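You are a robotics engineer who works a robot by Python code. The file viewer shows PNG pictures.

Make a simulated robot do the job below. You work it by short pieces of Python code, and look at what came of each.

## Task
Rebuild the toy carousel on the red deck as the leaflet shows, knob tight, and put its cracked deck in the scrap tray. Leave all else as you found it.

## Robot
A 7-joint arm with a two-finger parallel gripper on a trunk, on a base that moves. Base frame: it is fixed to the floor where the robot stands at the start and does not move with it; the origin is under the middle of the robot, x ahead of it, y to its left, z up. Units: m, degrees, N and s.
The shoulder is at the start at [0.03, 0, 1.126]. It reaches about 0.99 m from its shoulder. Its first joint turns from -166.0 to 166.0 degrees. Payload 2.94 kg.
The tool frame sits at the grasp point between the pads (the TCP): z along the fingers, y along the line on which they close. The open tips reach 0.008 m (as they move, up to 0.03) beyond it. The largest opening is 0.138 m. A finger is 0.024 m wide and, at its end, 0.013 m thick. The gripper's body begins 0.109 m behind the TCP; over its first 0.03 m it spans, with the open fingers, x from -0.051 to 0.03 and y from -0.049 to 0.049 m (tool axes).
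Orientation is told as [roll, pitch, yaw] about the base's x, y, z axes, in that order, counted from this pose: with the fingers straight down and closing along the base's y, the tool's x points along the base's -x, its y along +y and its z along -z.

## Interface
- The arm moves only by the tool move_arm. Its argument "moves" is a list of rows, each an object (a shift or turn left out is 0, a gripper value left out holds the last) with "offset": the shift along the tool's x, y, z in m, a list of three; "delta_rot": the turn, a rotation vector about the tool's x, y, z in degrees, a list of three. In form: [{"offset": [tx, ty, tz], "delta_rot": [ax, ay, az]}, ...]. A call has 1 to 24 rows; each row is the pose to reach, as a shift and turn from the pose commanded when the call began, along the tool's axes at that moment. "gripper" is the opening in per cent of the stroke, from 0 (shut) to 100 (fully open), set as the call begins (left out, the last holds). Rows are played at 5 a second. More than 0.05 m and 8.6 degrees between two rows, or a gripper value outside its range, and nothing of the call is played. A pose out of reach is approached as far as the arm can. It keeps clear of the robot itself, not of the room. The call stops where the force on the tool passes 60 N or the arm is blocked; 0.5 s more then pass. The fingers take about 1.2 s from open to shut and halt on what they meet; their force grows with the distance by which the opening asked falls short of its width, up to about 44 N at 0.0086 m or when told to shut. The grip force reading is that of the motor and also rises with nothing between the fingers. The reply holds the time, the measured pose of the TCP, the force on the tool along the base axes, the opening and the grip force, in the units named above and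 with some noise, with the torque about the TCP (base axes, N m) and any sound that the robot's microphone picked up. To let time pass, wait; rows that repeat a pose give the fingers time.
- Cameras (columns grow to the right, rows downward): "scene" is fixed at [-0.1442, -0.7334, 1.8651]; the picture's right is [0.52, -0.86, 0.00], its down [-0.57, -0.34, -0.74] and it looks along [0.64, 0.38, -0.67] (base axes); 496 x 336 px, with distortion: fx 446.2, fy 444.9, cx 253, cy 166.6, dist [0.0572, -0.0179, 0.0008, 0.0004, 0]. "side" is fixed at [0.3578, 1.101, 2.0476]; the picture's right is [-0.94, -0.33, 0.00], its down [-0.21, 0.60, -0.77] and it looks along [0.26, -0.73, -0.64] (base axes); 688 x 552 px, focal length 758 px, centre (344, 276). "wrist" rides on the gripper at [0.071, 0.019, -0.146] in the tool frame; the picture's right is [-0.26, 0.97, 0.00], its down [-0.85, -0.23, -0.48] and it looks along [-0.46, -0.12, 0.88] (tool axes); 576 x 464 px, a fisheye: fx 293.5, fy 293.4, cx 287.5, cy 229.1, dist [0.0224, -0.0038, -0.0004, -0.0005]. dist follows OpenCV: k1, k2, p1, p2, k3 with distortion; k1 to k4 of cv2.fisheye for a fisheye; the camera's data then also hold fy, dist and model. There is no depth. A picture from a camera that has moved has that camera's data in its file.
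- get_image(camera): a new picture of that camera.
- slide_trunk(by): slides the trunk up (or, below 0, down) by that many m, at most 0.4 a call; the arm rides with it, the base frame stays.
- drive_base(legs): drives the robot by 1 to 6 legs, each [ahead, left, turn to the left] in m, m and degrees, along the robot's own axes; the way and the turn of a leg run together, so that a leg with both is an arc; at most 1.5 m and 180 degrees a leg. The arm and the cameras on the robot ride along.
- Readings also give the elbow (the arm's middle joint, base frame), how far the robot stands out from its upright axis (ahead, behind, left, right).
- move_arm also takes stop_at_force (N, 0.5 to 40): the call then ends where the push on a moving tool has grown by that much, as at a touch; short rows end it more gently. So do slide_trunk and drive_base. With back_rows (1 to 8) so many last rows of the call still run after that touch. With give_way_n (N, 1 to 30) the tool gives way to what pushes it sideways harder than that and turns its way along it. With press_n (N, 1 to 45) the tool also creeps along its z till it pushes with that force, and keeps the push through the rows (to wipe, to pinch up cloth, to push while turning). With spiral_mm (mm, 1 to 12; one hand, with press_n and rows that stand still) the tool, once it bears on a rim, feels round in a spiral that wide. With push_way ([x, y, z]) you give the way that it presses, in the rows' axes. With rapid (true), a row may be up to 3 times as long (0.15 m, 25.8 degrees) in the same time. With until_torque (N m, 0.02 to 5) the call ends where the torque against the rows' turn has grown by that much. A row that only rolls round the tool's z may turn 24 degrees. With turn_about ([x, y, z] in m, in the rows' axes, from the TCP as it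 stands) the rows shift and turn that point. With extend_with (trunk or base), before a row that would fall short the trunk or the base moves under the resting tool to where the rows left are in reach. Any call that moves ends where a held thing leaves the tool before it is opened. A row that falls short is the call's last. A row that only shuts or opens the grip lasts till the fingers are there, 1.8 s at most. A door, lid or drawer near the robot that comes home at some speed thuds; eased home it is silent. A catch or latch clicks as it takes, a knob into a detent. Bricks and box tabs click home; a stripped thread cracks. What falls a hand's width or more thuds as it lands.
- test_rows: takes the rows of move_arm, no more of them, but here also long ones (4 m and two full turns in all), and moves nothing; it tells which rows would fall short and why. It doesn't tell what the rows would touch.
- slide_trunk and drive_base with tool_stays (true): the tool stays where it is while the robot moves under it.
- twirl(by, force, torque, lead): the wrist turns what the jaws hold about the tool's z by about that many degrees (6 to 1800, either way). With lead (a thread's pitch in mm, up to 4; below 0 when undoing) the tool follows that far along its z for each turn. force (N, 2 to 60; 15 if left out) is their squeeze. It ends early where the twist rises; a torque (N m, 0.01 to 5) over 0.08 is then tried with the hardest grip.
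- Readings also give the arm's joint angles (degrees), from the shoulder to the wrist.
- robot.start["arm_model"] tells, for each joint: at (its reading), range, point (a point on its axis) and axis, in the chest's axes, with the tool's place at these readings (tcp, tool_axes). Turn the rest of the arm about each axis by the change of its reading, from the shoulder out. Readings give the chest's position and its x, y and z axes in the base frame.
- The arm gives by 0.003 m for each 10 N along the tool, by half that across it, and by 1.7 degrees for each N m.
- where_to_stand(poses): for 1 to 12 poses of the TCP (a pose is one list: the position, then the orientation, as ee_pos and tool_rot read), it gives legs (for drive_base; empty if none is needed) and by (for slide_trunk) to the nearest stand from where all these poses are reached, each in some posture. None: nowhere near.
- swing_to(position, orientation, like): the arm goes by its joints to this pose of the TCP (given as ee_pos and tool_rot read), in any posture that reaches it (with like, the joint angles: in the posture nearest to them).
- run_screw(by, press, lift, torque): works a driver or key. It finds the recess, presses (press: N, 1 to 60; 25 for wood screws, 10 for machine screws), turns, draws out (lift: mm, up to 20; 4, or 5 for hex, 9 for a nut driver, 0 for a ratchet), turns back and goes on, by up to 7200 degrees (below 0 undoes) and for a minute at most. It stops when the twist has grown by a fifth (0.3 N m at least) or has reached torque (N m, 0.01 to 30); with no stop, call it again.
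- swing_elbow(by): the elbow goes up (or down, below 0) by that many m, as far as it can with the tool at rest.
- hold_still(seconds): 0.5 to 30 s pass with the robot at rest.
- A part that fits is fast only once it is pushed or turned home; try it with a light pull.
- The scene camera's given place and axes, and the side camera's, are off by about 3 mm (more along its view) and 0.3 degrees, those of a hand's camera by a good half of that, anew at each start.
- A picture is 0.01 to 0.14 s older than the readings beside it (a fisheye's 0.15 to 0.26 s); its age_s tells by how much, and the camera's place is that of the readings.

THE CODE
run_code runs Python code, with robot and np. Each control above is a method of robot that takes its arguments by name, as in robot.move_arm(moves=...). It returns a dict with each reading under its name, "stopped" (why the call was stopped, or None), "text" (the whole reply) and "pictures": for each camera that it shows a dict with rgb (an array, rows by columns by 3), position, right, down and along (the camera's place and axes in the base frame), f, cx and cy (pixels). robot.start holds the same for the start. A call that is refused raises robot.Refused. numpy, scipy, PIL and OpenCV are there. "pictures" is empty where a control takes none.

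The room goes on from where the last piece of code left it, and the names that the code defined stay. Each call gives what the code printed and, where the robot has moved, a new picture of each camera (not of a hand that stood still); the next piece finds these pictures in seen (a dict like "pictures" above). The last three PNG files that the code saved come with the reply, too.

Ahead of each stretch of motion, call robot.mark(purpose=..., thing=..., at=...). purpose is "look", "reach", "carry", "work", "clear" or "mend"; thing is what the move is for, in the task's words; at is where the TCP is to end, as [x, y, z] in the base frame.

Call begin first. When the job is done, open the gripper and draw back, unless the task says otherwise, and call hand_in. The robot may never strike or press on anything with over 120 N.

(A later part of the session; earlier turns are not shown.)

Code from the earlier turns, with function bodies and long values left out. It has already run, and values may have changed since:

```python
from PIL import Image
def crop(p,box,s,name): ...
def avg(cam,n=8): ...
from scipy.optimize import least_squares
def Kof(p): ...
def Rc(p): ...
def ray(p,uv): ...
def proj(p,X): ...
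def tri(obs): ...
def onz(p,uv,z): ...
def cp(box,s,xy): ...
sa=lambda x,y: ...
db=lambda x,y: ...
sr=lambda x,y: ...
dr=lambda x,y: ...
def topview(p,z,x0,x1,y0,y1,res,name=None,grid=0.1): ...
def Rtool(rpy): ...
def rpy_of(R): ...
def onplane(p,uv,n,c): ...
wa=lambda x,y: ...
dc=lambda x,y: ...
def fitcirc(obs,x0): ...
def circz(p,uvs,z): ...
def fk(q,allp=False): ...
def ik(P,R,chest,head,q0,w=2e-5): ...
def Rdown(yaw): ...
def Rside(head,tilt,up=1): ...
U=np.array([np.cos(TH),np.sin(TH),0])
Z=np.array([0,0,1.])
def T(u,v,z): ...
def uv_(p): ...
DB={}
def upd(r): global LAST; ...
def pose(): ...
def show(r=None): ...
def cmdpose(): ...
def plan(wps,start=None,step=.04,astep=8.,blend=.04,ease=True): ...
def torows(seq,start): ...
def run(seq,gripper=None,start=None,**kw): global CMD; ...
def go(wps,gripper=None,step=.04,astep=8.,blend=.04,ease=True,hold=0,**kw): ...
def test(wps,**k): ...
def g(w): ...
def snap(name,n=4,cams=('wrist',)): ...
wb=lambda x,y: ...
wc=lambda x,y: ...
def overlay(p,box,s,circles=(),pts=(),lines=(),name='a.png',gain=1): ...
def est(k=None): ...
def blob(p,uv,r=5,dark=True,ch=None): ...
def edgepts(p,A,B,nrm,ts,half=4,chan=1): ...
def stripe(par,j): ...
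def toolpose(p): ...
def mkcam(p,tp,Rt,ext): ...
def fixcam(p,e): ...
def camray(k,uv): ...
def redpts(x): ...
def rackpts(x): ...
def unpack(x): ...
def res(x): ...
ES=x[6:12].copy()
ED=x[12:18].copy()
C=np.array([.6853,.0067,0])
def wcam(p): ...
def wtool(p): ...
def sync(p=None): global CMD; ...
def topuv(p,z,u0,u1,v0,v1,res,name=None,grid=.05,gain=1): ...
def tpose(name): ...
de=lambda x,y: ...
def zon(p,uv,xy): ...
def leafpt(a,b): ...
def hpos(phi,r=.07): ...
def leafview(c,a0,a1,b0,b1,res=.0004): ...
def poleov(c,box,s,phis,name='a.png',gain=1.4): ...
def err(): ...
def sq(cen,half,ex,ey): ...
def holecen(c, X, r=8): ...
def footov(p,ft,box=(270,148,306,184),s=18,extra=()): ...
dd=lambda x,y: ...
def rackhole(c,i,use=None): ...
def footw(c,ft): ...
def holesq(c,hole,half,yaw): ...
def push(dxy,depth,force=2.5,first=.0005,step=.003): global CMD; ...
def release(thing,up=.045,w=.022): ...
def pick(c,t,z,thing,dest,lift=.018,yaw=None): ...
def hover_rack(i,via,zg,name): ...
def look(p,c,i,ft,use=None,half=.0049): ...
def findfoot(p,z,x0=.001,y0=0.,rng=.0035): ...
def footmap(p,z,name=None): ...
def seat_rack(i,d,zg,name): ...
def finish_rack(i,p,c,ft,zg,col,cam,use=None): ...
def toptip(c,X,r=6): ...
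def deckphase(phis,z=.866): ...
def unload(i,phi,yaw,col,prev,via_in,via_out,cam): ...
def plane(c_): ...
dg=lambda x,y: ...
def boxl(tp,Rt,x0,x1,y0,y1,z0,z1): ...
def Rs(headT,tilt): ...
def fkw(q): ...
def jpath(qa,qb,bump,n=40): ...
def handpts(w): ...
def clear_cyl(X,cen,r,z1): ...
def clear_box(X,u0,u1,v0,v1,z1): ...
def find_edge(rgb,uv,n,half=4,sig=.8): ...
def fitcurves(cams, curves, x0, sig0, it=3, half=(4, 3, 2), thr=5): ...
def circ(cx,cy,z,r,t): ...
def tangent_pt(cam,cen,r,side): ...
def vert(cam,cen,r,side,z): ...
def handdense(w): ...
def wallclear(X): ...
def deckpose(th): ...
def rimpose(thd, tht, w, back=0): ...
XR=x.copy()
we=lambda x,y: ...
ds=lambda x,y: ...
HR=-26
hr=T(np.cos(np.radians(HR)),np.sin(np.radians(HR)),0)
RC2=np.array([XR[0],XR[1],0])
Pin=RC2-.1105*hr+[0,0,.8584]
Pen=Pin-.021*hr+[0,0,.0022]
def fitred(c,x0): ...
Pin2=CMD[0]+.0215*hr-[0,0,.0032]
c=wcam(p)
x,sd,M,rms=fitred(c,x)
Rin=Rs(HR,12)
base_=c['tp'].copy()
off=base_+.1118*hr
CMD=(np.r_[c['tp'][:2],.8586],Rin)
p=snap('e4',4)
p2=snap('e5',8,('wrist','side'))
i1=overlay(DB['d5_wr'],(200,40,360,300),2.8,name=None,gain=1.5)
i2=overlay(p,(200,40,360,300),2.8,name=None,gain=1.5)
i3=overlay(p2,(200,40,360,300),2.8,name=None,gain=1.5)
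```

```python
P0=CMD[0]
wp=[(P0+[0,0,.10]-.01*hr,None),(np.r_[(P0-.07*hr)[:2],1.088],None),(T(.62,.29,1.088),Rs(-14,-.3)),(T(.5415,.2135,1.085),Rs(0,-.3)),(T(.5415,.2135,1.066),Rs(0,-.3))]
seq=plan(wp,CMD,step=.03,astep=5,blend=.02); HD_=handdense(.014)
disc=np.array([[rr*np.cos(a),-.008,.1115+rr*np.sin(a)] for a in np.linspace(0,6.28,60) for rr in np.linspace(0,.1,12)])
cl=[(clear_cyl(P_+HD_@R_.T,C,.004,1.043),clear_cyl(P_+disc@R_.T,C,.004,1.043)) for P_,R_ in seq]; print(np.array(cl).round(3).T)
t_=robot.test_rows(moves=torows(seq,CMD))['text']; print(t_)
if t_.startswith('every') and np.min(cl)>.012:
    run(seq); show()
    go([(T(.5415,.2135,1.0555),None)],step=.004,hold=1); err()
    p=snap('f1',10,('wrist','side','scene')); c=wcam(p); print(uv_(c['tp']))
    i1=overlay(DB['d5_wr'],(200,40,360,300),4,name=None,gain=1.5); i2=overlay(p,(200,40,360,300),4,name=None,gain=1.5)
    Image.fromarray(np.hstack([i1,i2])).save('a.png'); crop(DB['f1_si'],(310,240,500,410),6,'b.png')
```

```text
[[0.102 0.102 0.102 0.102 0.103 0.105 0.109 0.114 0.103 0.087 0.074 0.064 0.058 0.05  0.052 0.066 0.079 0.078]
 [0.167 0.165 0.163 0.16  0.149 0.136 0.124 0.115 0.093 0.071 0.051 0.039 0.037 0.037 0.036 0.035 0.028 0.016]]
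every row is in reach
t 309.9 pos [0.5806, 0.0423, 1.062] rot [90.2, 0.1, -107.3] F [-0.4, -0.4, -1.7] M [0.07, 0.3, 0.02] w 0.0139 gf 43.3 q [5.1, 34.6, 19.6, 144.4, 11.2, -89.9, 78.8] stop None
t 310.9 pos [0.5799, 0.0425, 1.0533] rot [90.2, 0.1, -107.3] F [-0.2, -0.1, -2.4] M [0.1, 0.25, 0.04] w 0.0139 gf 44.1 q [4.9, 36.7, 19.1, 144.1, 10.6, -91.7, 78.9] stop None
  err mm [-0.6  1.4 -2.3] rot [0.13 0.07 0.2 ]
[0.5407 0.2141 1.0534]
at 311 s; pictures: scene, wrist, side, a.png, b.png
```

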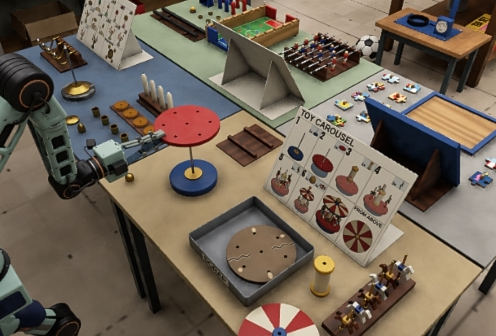

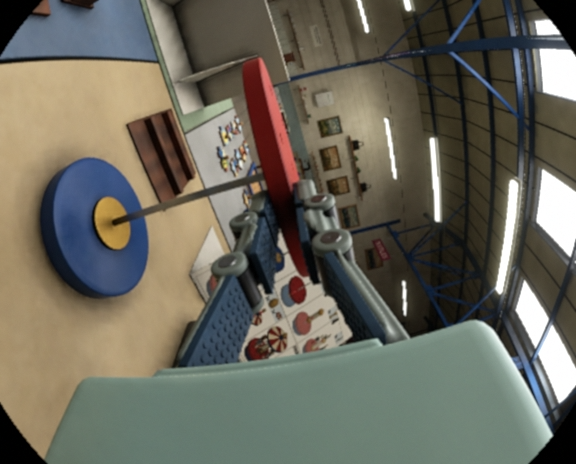

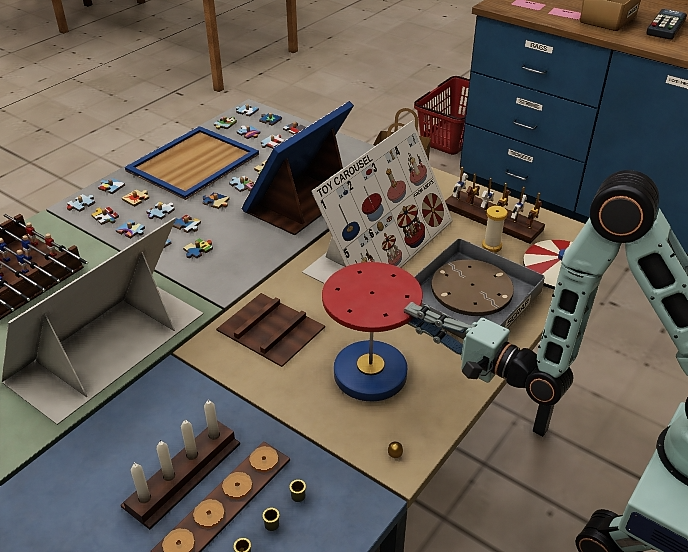

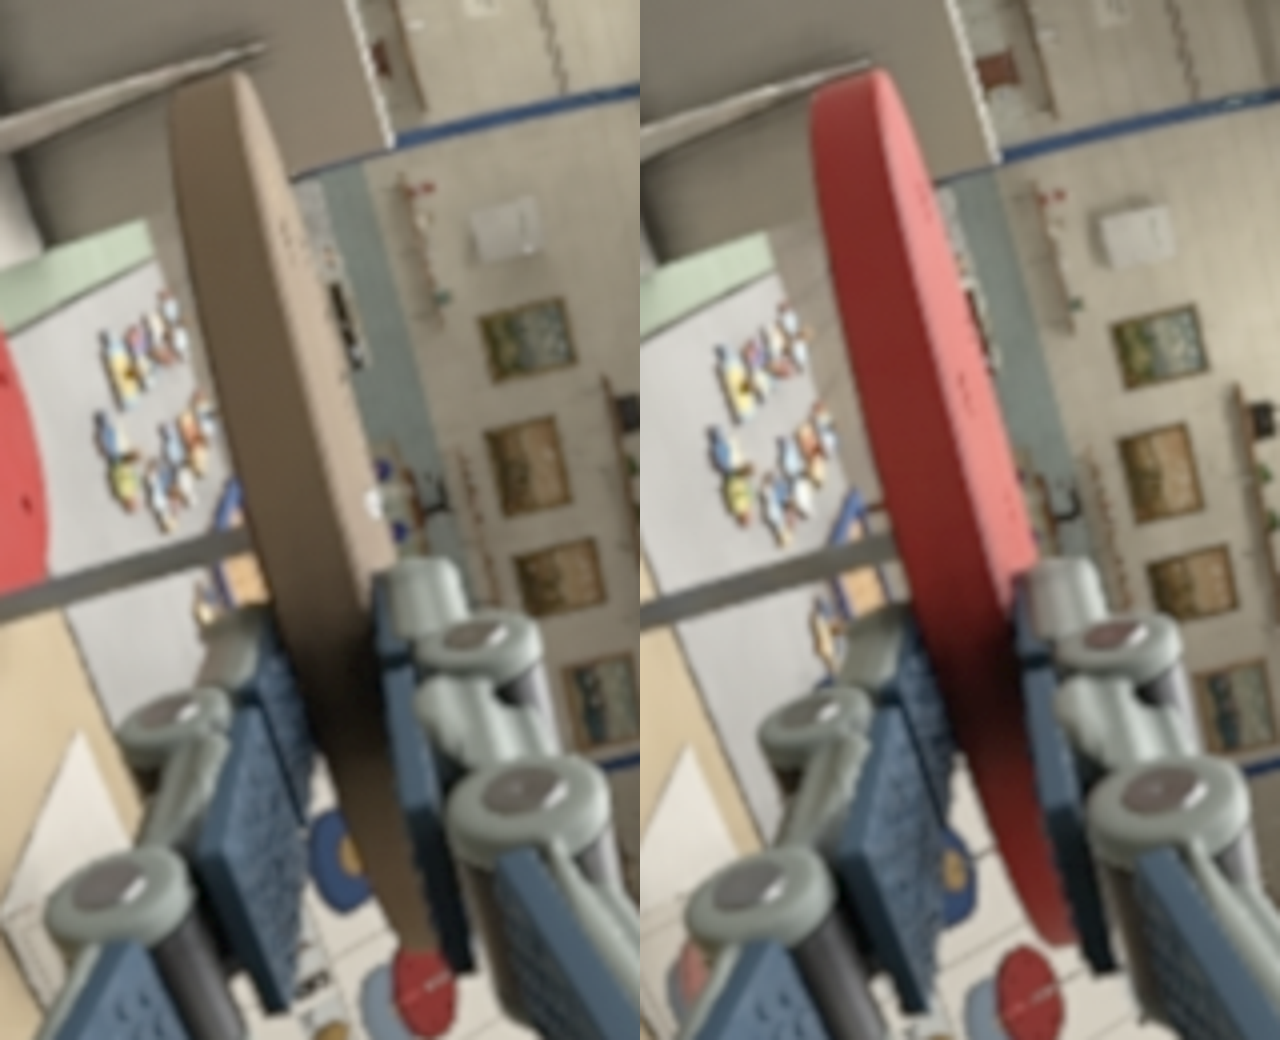

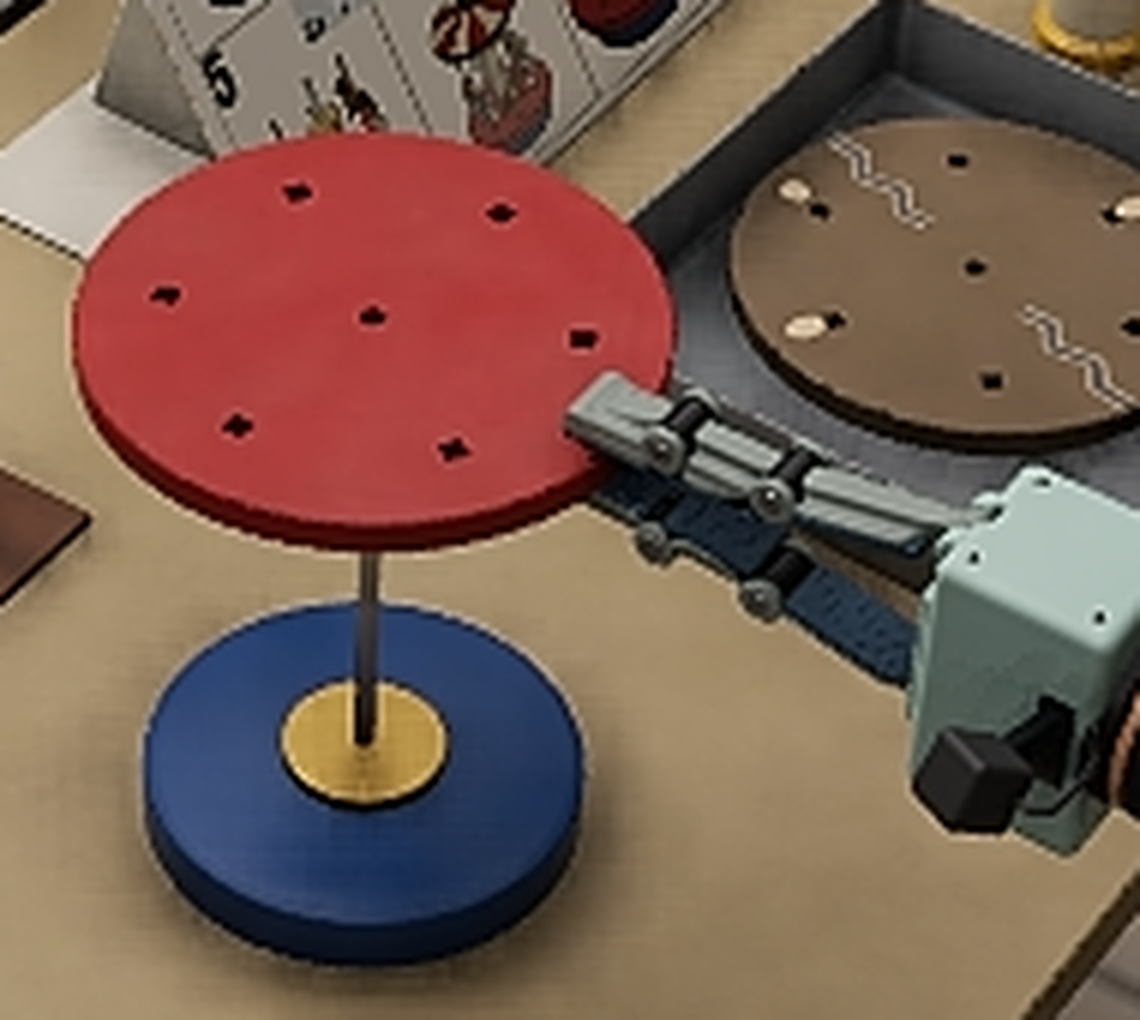

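```python
def deckfix(name,z):
    out={}
    for cam,e in(('si',ED),('sc',ES)):
        cc=fixcam(DB[name+'_'+cam],e); a0=np.degrees(np.arctan2(*(cc['position'][:2]-C[:2])[::-1]))
        ang=np.arange(0,360,4.); dA=(ang-a0+180)%360-180; dg_=(ang-162.5+180)%360-180
        far=ang[(abs(dA)>100)&(abs(dg_)>22)]; near=ang[(abs(dA)<75)&(abs(dg_)>22)]
        cur=[('c',lambda x,t:circ(x[0],x[1],z,x[2],t),far),('c',lambda x,t:circ(x[0],x[1],z-x[3],x[2],t),near[abs((near-a0+180)%360-180)<60])]
        x,sd,M,rms=fitcurves({'c':cc},cur,[C[0]+.001,C[1],.1,.0135],np.array([.01,.01,.002,.00001]),half=(2,1.6,1.6),thr=4)
        out[cam]=x; print(name,cam,'rim',uv_(np.r_[x[:2],0])[:2].round(4),x[2].round(4),round(rms,2),len(M))
    return out
def deckholes(name,z,ph,cam,e,skip=()):
    cc=fixcam(DB[name+'_'+cam],e); q=[]
    for k in range(6):
        if k in skip: continue
        X=circ(C[0]+.001,C[1],z,.07,ph+60*k); b=blob(cc,proj(cc,X),3)
        if b and b[1]>40: q.append((k,onz(cc,b[0],z)))
    f=lambda x:np.concatenate([circ(x[0],x[1],z,.07,x[2]+60*k)[:2]-X[:2] for k,X in q])
    s=least_squares(f,[C[0],C[1],ph]); print(name,cam,'holes',uv_(np.r_[s.x[:2],0])[:2].round(4),s.x[2].round(1),len(q),(np.abs(s.fun).max()*1000).round(1)); return s.x
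zo=1.0352+.0062; zr=1.0534+.0062
o=deckfix('d5',zo); r_=deckfix('f1',zr)
for cam,e in(('si',ED),('sc',ES)):
    deckholes('d5',zo,-22.5,cam,e); xr=deckholes('f1',zr,9.3,cam,e)
    cc=fixcam(DB['f1_'+cam],e); print('  centre hole',uv_(onz(cc,blob(cc,proj(cc,np.r_[xr[:2],zr]),3)[0],zr)))
    cc=fixcam(DB['e5_'+cam],e) if 'e5_'+cam in DB else None
# wrist: deck and spindle in the tool frame
def deck_in_tool(p):
    w=wtool(p)
    def ct(x,t,y): return np.array([x[0]+.1*np.cos(np.radians(t)),y+x[3]*(x[1]+.1*np.sin(np.radians(t))-.02)+x[4]*.1*np.cos(np.radians(t)),x[1]+.1*np.sin(np.radians(t))])
    def tang(x,side):
        d=w['position'][[0,2]]-x[:2]; return np.degrees(np.arctan2(d[1],d[0]))+side*np.degrees(np.arccos(.1/np.linalg.norm(d)))
    cur=[('w',lambda x,t:ct(x,tang(x,1),x[2]+t*.005),[-.8,-.4,0,.4,.8]),('w',lambda x,t:ct(x,tang(x,-1),x[2]+t*.005),[-.9,-.6,-.3]),
         ('w',lambda x,t:ct(x,t,x[2]+.0063),np.arange(-72,-20,4)),('w',lambda x,t:ct(x,t,x[2]-.0063),np.r_[np.arange(-72,-20,4),np.arange(-130,-105,4)]),('w',lambda x,t:ct(x,t,x[2]+.0063),np.arange(20,100,6))]
    x,sd,M,rms=fitcurves({'w':w},cur,[0,.112,0,0,0],np.array([.005,.005,.003,.03,.03]),half=(3,2,2),thr=3); print('deck in tool',x,sd[:2],round(rms,2)); return x
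def spindle_bearing(p,cen):
    w=wtool(p); cur=[('w',lambda x,t,s=s:np.array([x[0]+x[2]*t+s*x[1]*.96,t,cen[1]+s*x[1]*.27]),np.arange(-.11,-.025,.006)) for s in(-1,1)]
    x,sd,M,rms=fitcurves({'w':w},cur,[cen[0],.004,0],np.array([.005,.001,.02]),half=(3,2,2),thr=3); print('spindle x at deck plane',x,sd,round(rms,2)); return x
for k in('d5_wr','f1_wr'):
    xd=deck_in_tool(DB[k]); spindle_bearing(DB[k],xd)
```

```text
d5 si rim [0.6487 0.2166] 0.0981 0.96 64
d5 sc rim [0.6486 0.2087] 0.0982 0.62 64
f1 si rim [0.6496 0.2174] 0.0985 0.86 64
f1 sc rim [0.6498 0.2109] 0.0983 0.51 64
d5 si holes [0.6488 0.2164] -22.1 6 1.4
f1 si holes [0.6497 0.2176] 9.7 6 1.0
  centre hole [0.65   0.2176 1.0596]
d5 sc holes [0.6486 0.2085] -23.1 6 1.5
f1 sc holes [0.6496 0.2106] 8.8 6 1.8
  centre hole [0.6493 0.2099 1.0596]
deck in tool [ 0.0017  0.1087 -0.0003 -0.0139  0.0002] [0.0001 0.0003] 0.89
spindle x at deck plane [ 0.0001  0.0037 -0.0007] [0.0002 0.0001 0.0027] 0.75
deck in tool [ 0.001   0.1119 -0.0006 -0.0116 -0.0007] [0.0001 0.0003] 0.6
spindle x at deck plane [-0.002  0.004  0.005] [0.0002 0.0001 0.0024] 1.34
at 311 s; pictures: none, as the robot has not moved
```

```python
def hl(xd,ph):
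    out=[np.array([xd[0],xd[2]+.007+xd[3]*(xd[1]-.02),xd[1]])]
    for k in range(6):
        a=np.radians(ph+60*k); z=xd[1]+.07*np.cos(a); out.append(np.array([xd[0]+.07*np.sin(a),xd[2]+.007+xd[3]*(z-.02),z]))
    return out
w1=wtool(DB['f1_wr']); w0=wtool(DB['d5_wr'])
i1=overlay(w1,(225,135,315,205),7,pts=hl(xd,26.8),lines=[([-.002+s*.0038-.0006,-.11,.1119+s*.001],[-.002+s*.0038,.007,.1119+s*.001]) for s in(-1,1)],name=None,gain=1.3)
i0=overlay(w0,(225,135,315,205),7,pts=hl([.0017,.1087,-.0003,-.0139],-5.1),lines=[([.0001+s*.0038,-.11,.1087+s*.001],[.0001+s*.0038,.007,.1087+s*.001]) for s in(-1,1)],name=None,gain=1.3)
j1=overlay(w1,(225,135,315,205),7,name=None,gain=1.);j0=overlay(w0,(225,135,315,205),7,name=None,gain=1.)
Image.fromarray(np.vstack([np.hstack([i0,i1]),np.hstack([j0,j1])])).save('a.png')
```

```text
at 311 s; pictures: a.png
```

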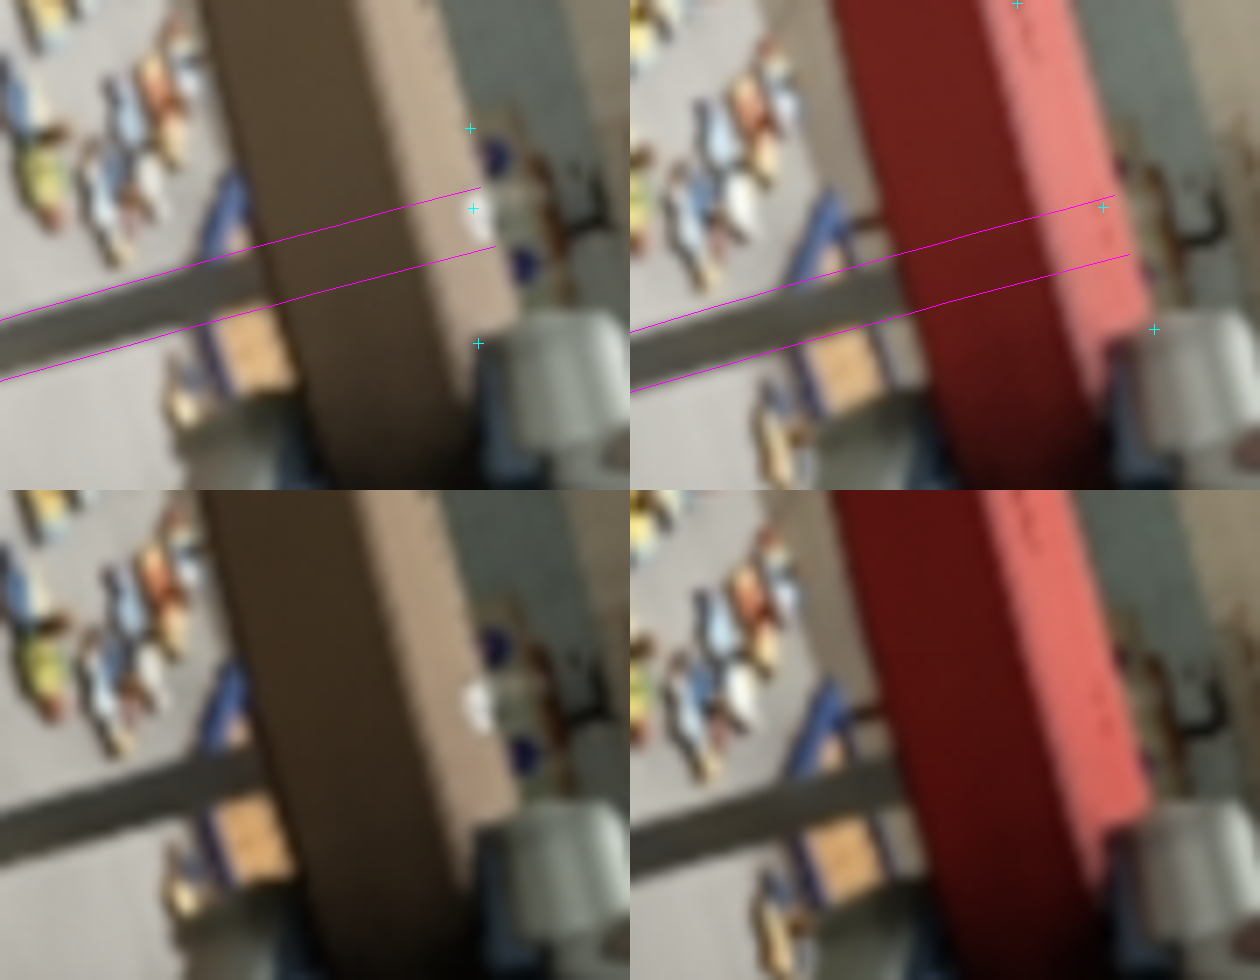

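```python
go([(CMD[0]+T(-.0003,-.0014,-.0015),None)],hold=1); err()
p=snap('f2',10,('wrist','side','scene')); c=wcam(p); print(uv_(c['tp']))
def diffdeck(name,z):
    a=deckfix(name,z); 
    ds_=uv_(np.r_[a['si'][:2]-o['si'][:2],0])[:2]; dc_=uv_(np.r_[a['sc'][:2]-o['sc'][:2],0])[:2]
    dl=(dc_[1]-ds_[1])/1.86; print('du,dv,dz mm',np.round(1000*np.array([(ds_[0]+dc_[0])/2-.76*dl,ds_[1]+.96*dl,dl]),2))
diffdeck('f2',c['tp'][2]+.0062)
xd=deck_in_tool(p); spindle_bearing(p,xd);
```

```text
t 311.6 pos [0.5777, 0.0405, 1.0508] rot [90.2, 0.1, -107.4] F [0.6, -0.5, -2.4] M [0.07, 0.29, -0.01] w 0.0139 gf 43.7 q [5.0, 37.1, 18.9, 144.3, 10.3, -92.2, 79.0] stop None
  err mm [-1.9  1.2 -3.3] rot [0.13 0.07 0.1 ]
[0.5395 0.2127 1.0514]
f2 si rim [0.6484 0.2159] 0.0985 0.8 64
f2 sc rim [0.6487 0.2089] 0.0984 0.41 64
du,dv,dz mm [-0.52 -0.23  0.5 ]
deck in tool [ 0.0015  0.1112 -0.0006 -0.0115 -0.0011] [0.0001 0.0003] 0.75
spindle x at deck plane [0.0003 0.0036 0.0011] [0.0002 0.0001 0.0024] 0.7
at 312 s; pictures: scene, wrist, side
```

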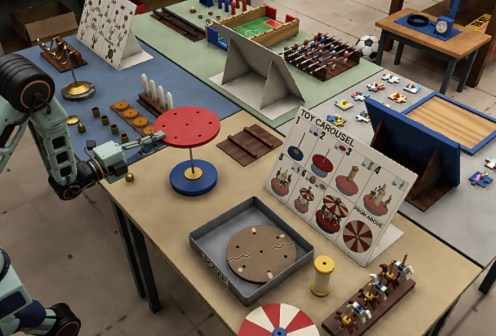

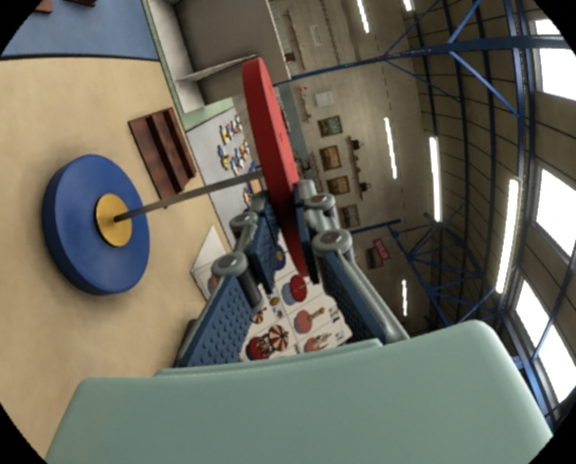

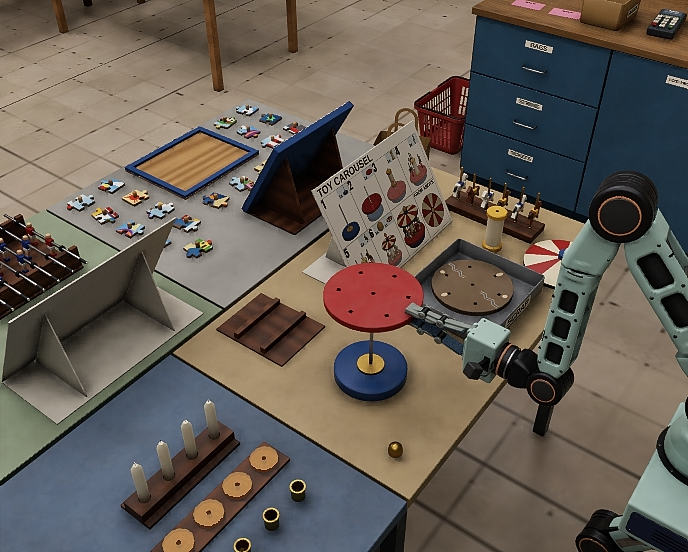

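```python
def push(dxy,depth,force=2.5,first=.0005,step=.003,hold=0):
    global CMD
    p0,R_=CMD; e=est(); zb=(e[0][2]+e[1][2])/2-p0[2]
    a=p0+[dxy[0],dxy[1],-first]; n=int(np.ceil((depth-first)/step))
    seq=[(a,R_)]+[(a-[0,0,(depth-first)*(i+1)/n],R_) for i in range(n)]; seq+=[seq[-1]]*hold
    r=run(seq,None,(p0,R_),stop_at_force=force)
    if r['stopped']:
        e=est(); CMD=(np.array([a[0],a[1],(e[0][2]+e[1][2])/2-.5*zb]),R_)
    print('  push: went',round(p0[2]-CMD[0][2],4),'stopped',bool(r['stopped']),'pos',r['ee_pos'],'F',r['force'],'M',r['moment'],'w',r['grip_width'],'t',r['time'], [l for l in r['text'].split('\n') if 'sound' in l or 'click' in l or 'thud' in l or 'mean' in l])
    return r
r=push(T(.0010,.0002,0),.024,force=2.5,first=.0002,step=.002,hold=2); err()
p=snap('f3',6,('wrist','side')); crop(DB['f3_si'],(310,240,500,410),6,'b.png')
```

```text
push: went 0.0121 stopped True pos [0.5804, 0.0406, 1.0403] F [-0.3, -0.2, -2.0] M [0.08, 0.22, 0.03] w 0.0139 t 313.8 []
  err mm [-0.5  0.8 -1.6] rot [ 0.01 -0.32  0.1 ]
at 314 s; pictures: scene, wrist, side, b.png
```

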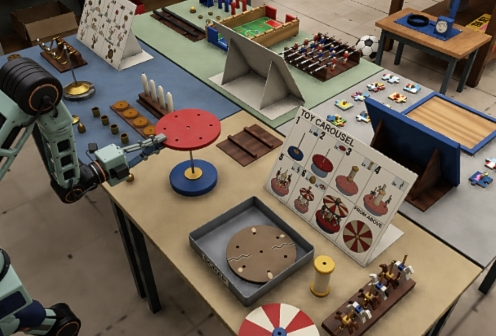

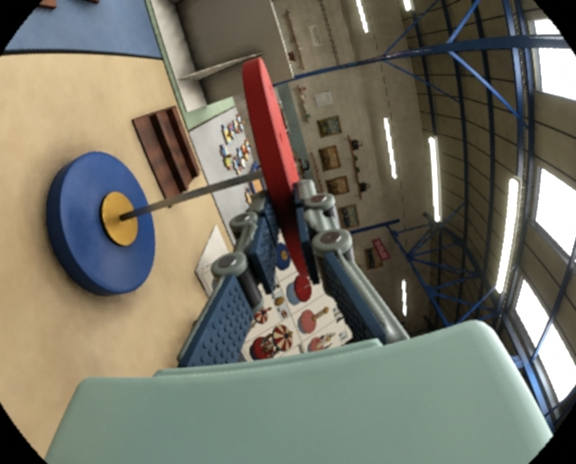

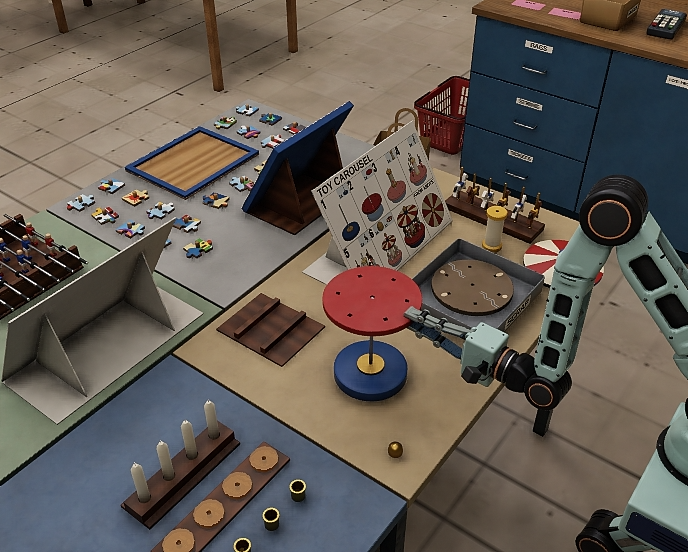

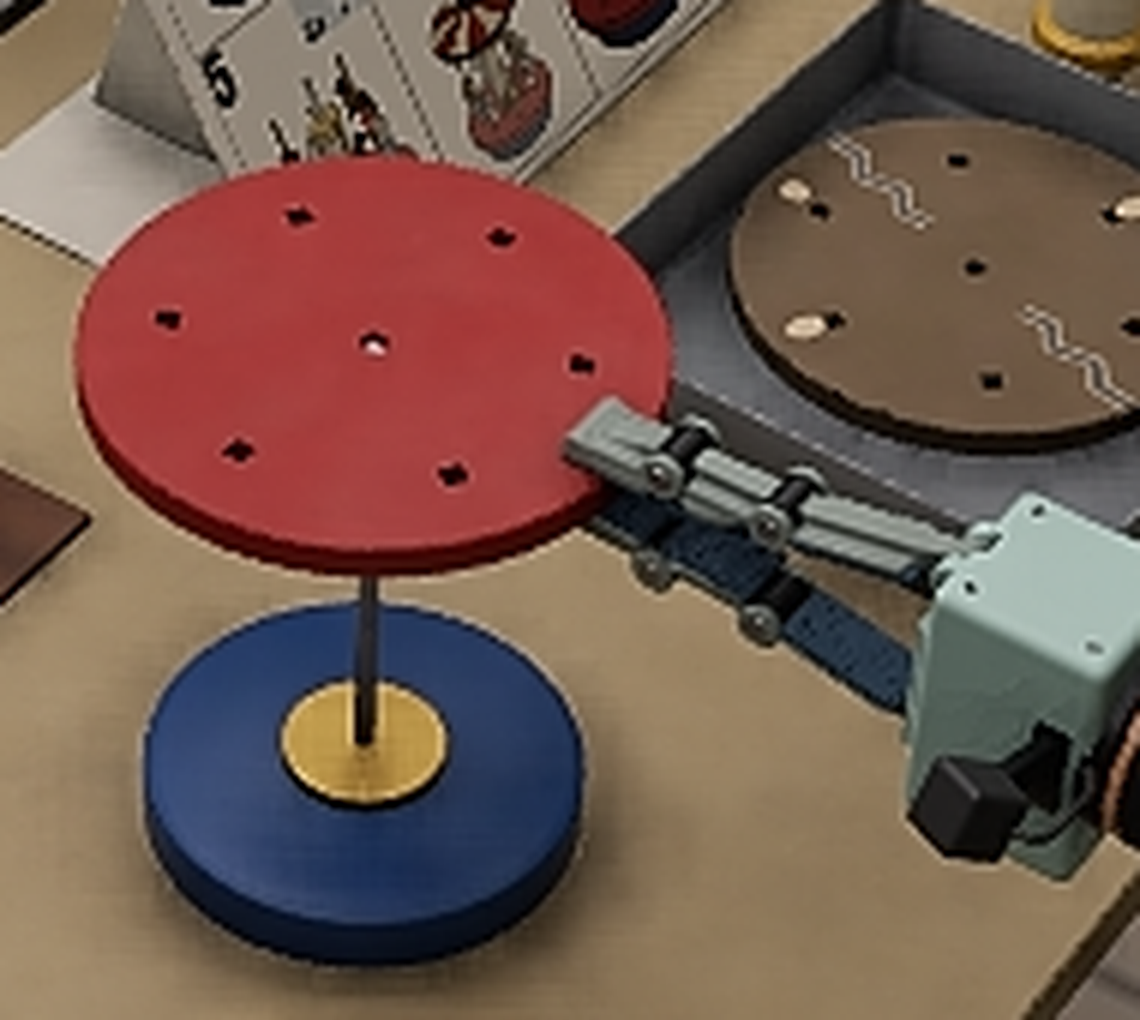

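```python
r=upd(robot.hold_still(seconds=.5)); show()
p=snap('f3',10,('wrist','side','scene')); c=wcam(p); print(uv_(c['tp']),rpy_of(c['Rt']))
diffdeck('f3',c['tp'][2]+.0062)
xd=deck_in_tool(p); spindle_bearing(p,xd);
ims=[overlay(DB[k+'_si'],(363,287,383,309),20,name=None) for k in('e5','d5','f3')]
i2=overlay(DB['d2_wr'],(425,110,485,150),11,name=None)
Image.fromarray(np.hstack(ims)).save('a.png'); Image.fromarray(np.hstack([i2,overlay(DB['d1_wr'],(415,102,475,142),11,name=None)])).save('b.png')
```

```text
t 314.3 pos [0.5804, 0.0406, 1.0403] rot [90.6, 0.1, -107.4] F [0.6, 0.4, -2.4] M [0.07, 0.22, -0.03] w 0.0139 gf 43.7 q [4.8, 39.8, 18.3, 143.3, 9.4, -94.2, 79.0] stop None
    ['mean force: [-0.41, 0.42, -2.36]']
[0.5419 0.2125 1.0399] [  90.5606    0.1411 -107.418 ]
f3 si rim [0.6509 0.2151] 0.0984 0.63 64
f3 sc rim [0.651  0.2098] 0.0985 0.42 64
du,dv,dz mm [ 1.18 -0.16  1.4 ]
deck in tool [ 0.0017  0.1115 -0.0006 -0.0119  0.0001] [0.0001 0.0003] 0.69
spindle x at deck plane [0.0001 0.0037 0.0042] [0.0002 0.0001 0.0027] 1.17
at 314 s; pictures: scene, wrist, side, a.png, b.png
```

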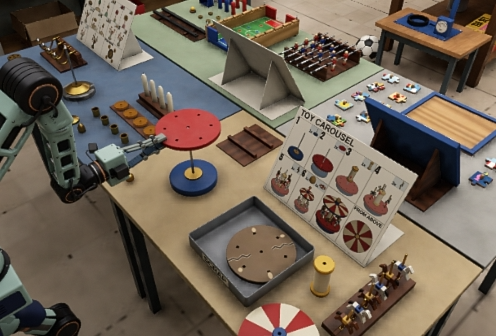

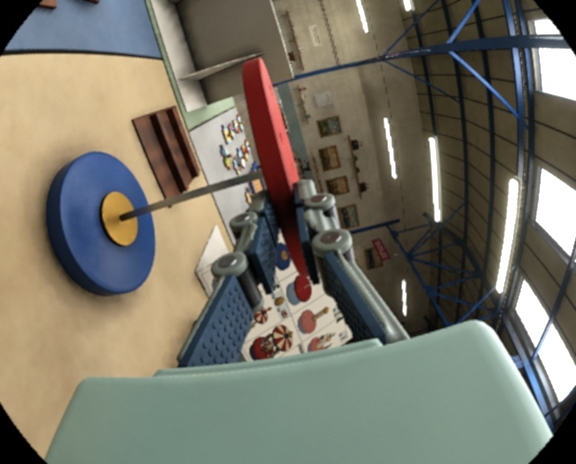

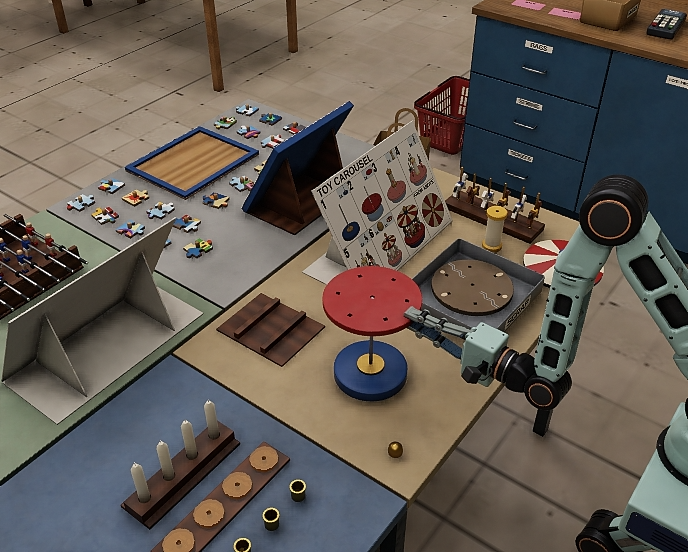

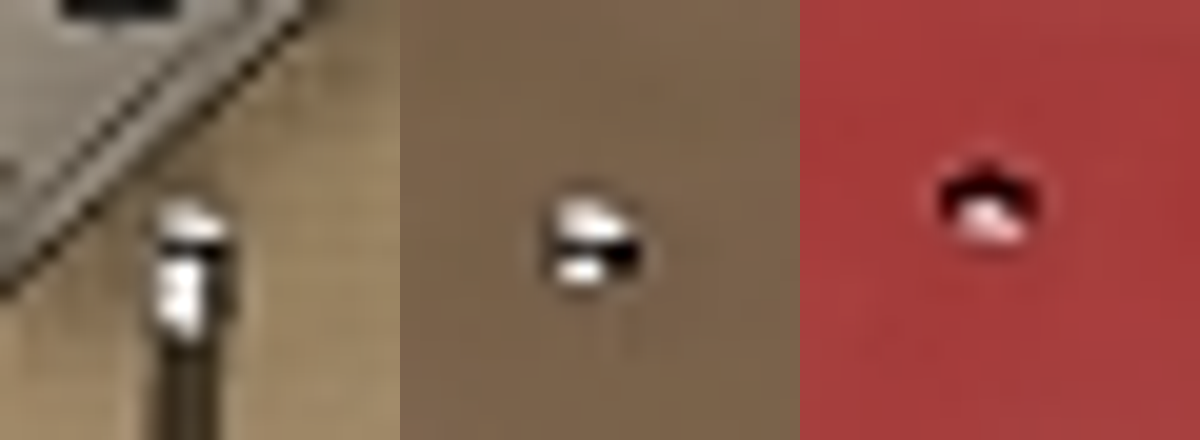

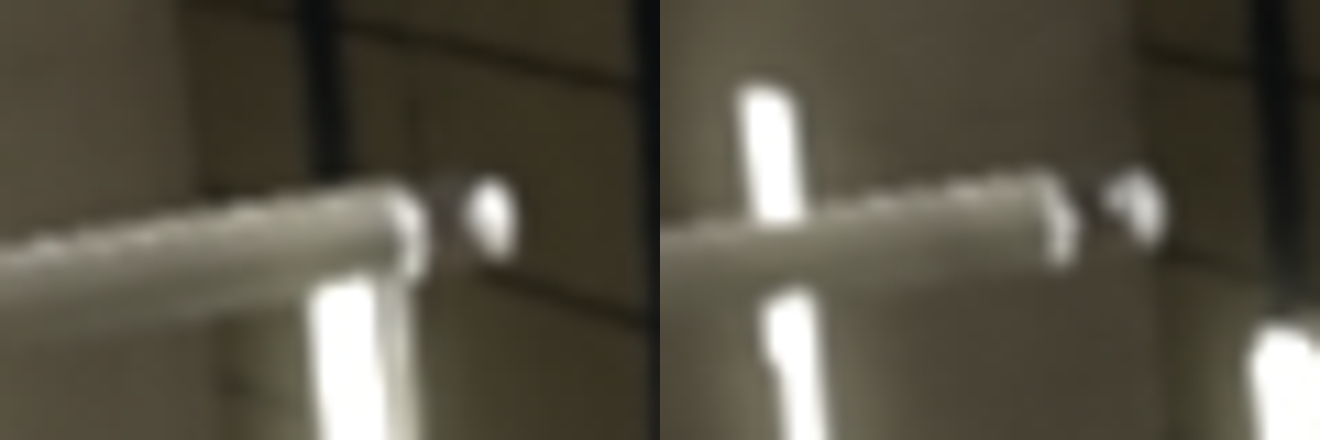

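```python
r=push(T(-.0007,0,0),.024,force=3,first=-.0002,step=.002,hold=2); err()
p=snap('f4',8,('wrist','side','scene')); c=wcam(p); print(uv_(c['tp'])); crop(DB['f4_si'],(310,240,500,410),6,'b.png')
diffdeck('f4',c['tp'][2]+.0062)
```

```text
push: went 0.024 stopped False pos [0.5799, 0.0404, 1.0159] F [-0.4, -1.1, -3.1] M [0.09, 0.29, 0.02] w 0.0139 t 318.0 ['mean force: [-0.74, -0.21, -2.57]']
  err mm [-0.4  0.7 -2. ] rot [ 0.16 -0.16 -0.  ]
[0.5415 0.2128 1.0158]
f4 si rim [0.65   0.2159] 0.0984 0.7 64
f4 sc rim [0.6504 0.2102] 0.0984 0.5 64
du,dv,dz mm [0.65 0.43 1.15]
at 318 s; pictures: scene, wrist, side, b.png
```

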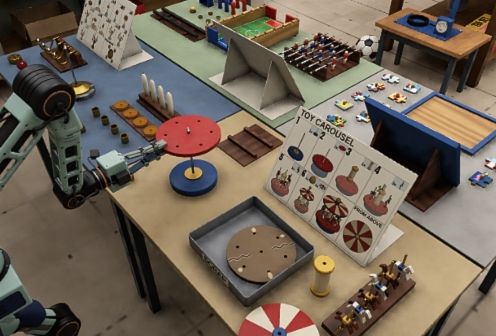

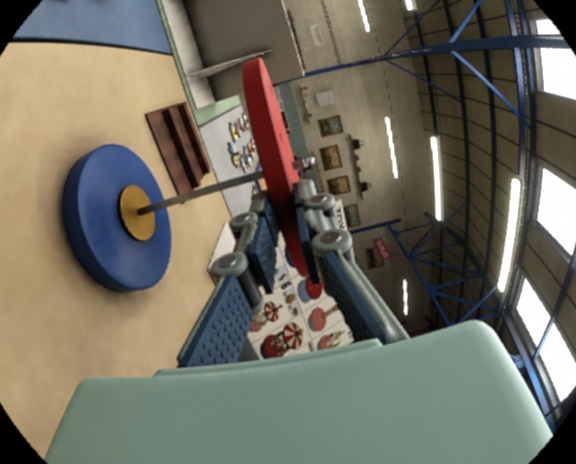

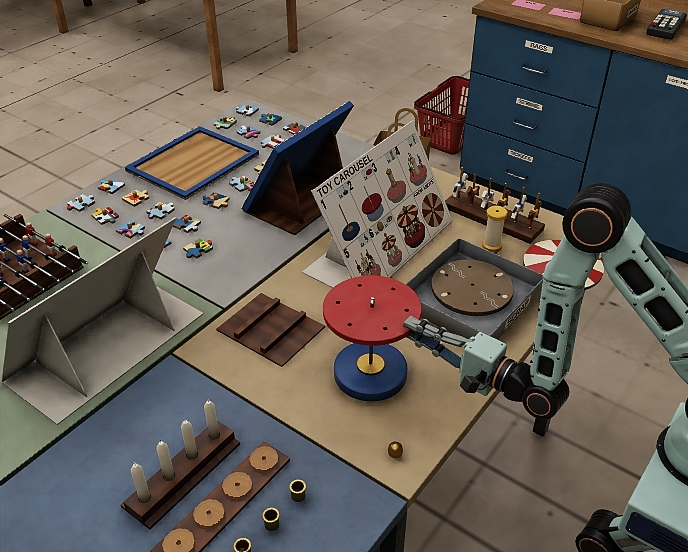

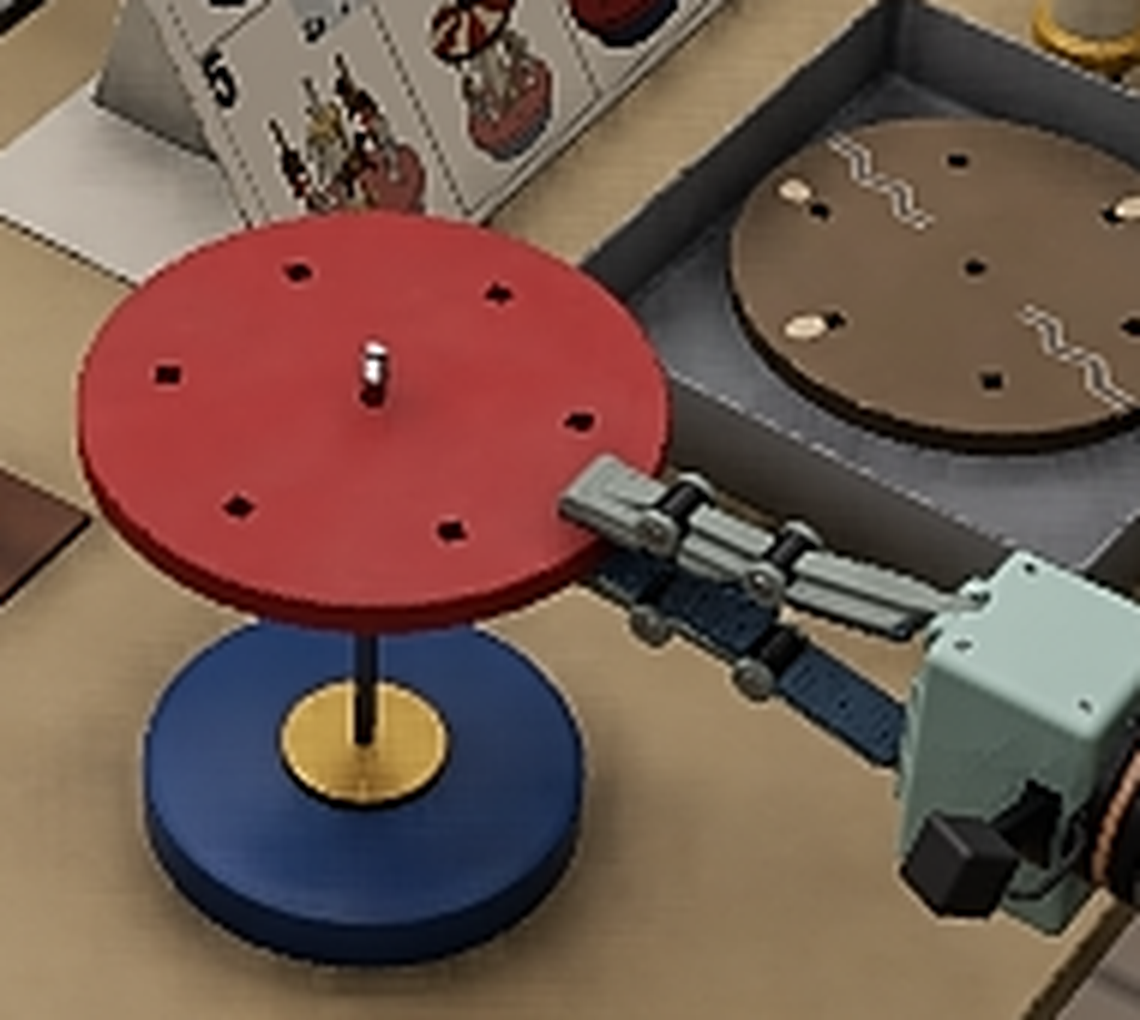

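```python
CMD=(CMD[0]-[0,0,.0018],CMD[1]); xy=CMD[0]-.0003*U; xy[2]=0; print(uv_(xy))
r=go([(xy+[0,0,.884],Rs(0,0))],step=.008,ease=False,stop_at_force=5); 
if not r['stopped']:
    err()
    r=go([(xy+[0,0,.8685],Rs(0,2.5))],step=.003,astep=.6,ease=False,stop_at_force=4,hold=2)
p=snap('f5',6,('wrist','side')); print(uv_(toolpose(p)[0]))
i1=overlay(DB['d3_wr'],(200,40,380,300),3.6,name=None,gain=1.5); i2=overlay(p,(200,40,380,300),3.6,name=None,gain=1.5)
Image.fromarray(np.hstack([i1,i2])).save('a.png')
```

```text
[0.5412 0.2123 0.    ]
t 323.7 pos [0.5807, 0.0408, 0.8851] rot [90.2, 0.2, -107.4] F [-1.6, 0.4, -2.2] M [0.06, 0.14, 0.09] w 0.0139 gf 43.4 q [1.5, 69.5, 12.4, 129.4, 3.2, -109.3, 79.6] stop None
  err mm [0.4 0.8 1.2] rot [ 0.13 -0.25  0.1 ]
t 325.3 pos [0.5802, 0.0407, 0.8751] rot [88.5, 0.1, -107.5] F [0.5, 0.1, -2.7] M [0.03, 0.24, 0.01] w 0.0139 gf 43.5 q [1.6, 70.1, 12.6, 129.1, 3.5, -108.0, 79.4] stop stopped in row 5: the force on the tool changed by as much as was asked; the commanded pose now lies on the row's line, as far along as the tool got
    ["stopped in row 5: the force on the tool changed by as much as was asked; the commanded pose now lies on the row's line, as far along as the tool got"]
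[0.5411 0.2137 0.8749]
at 325 s; pictures: scene, wrist, side, a.png
```

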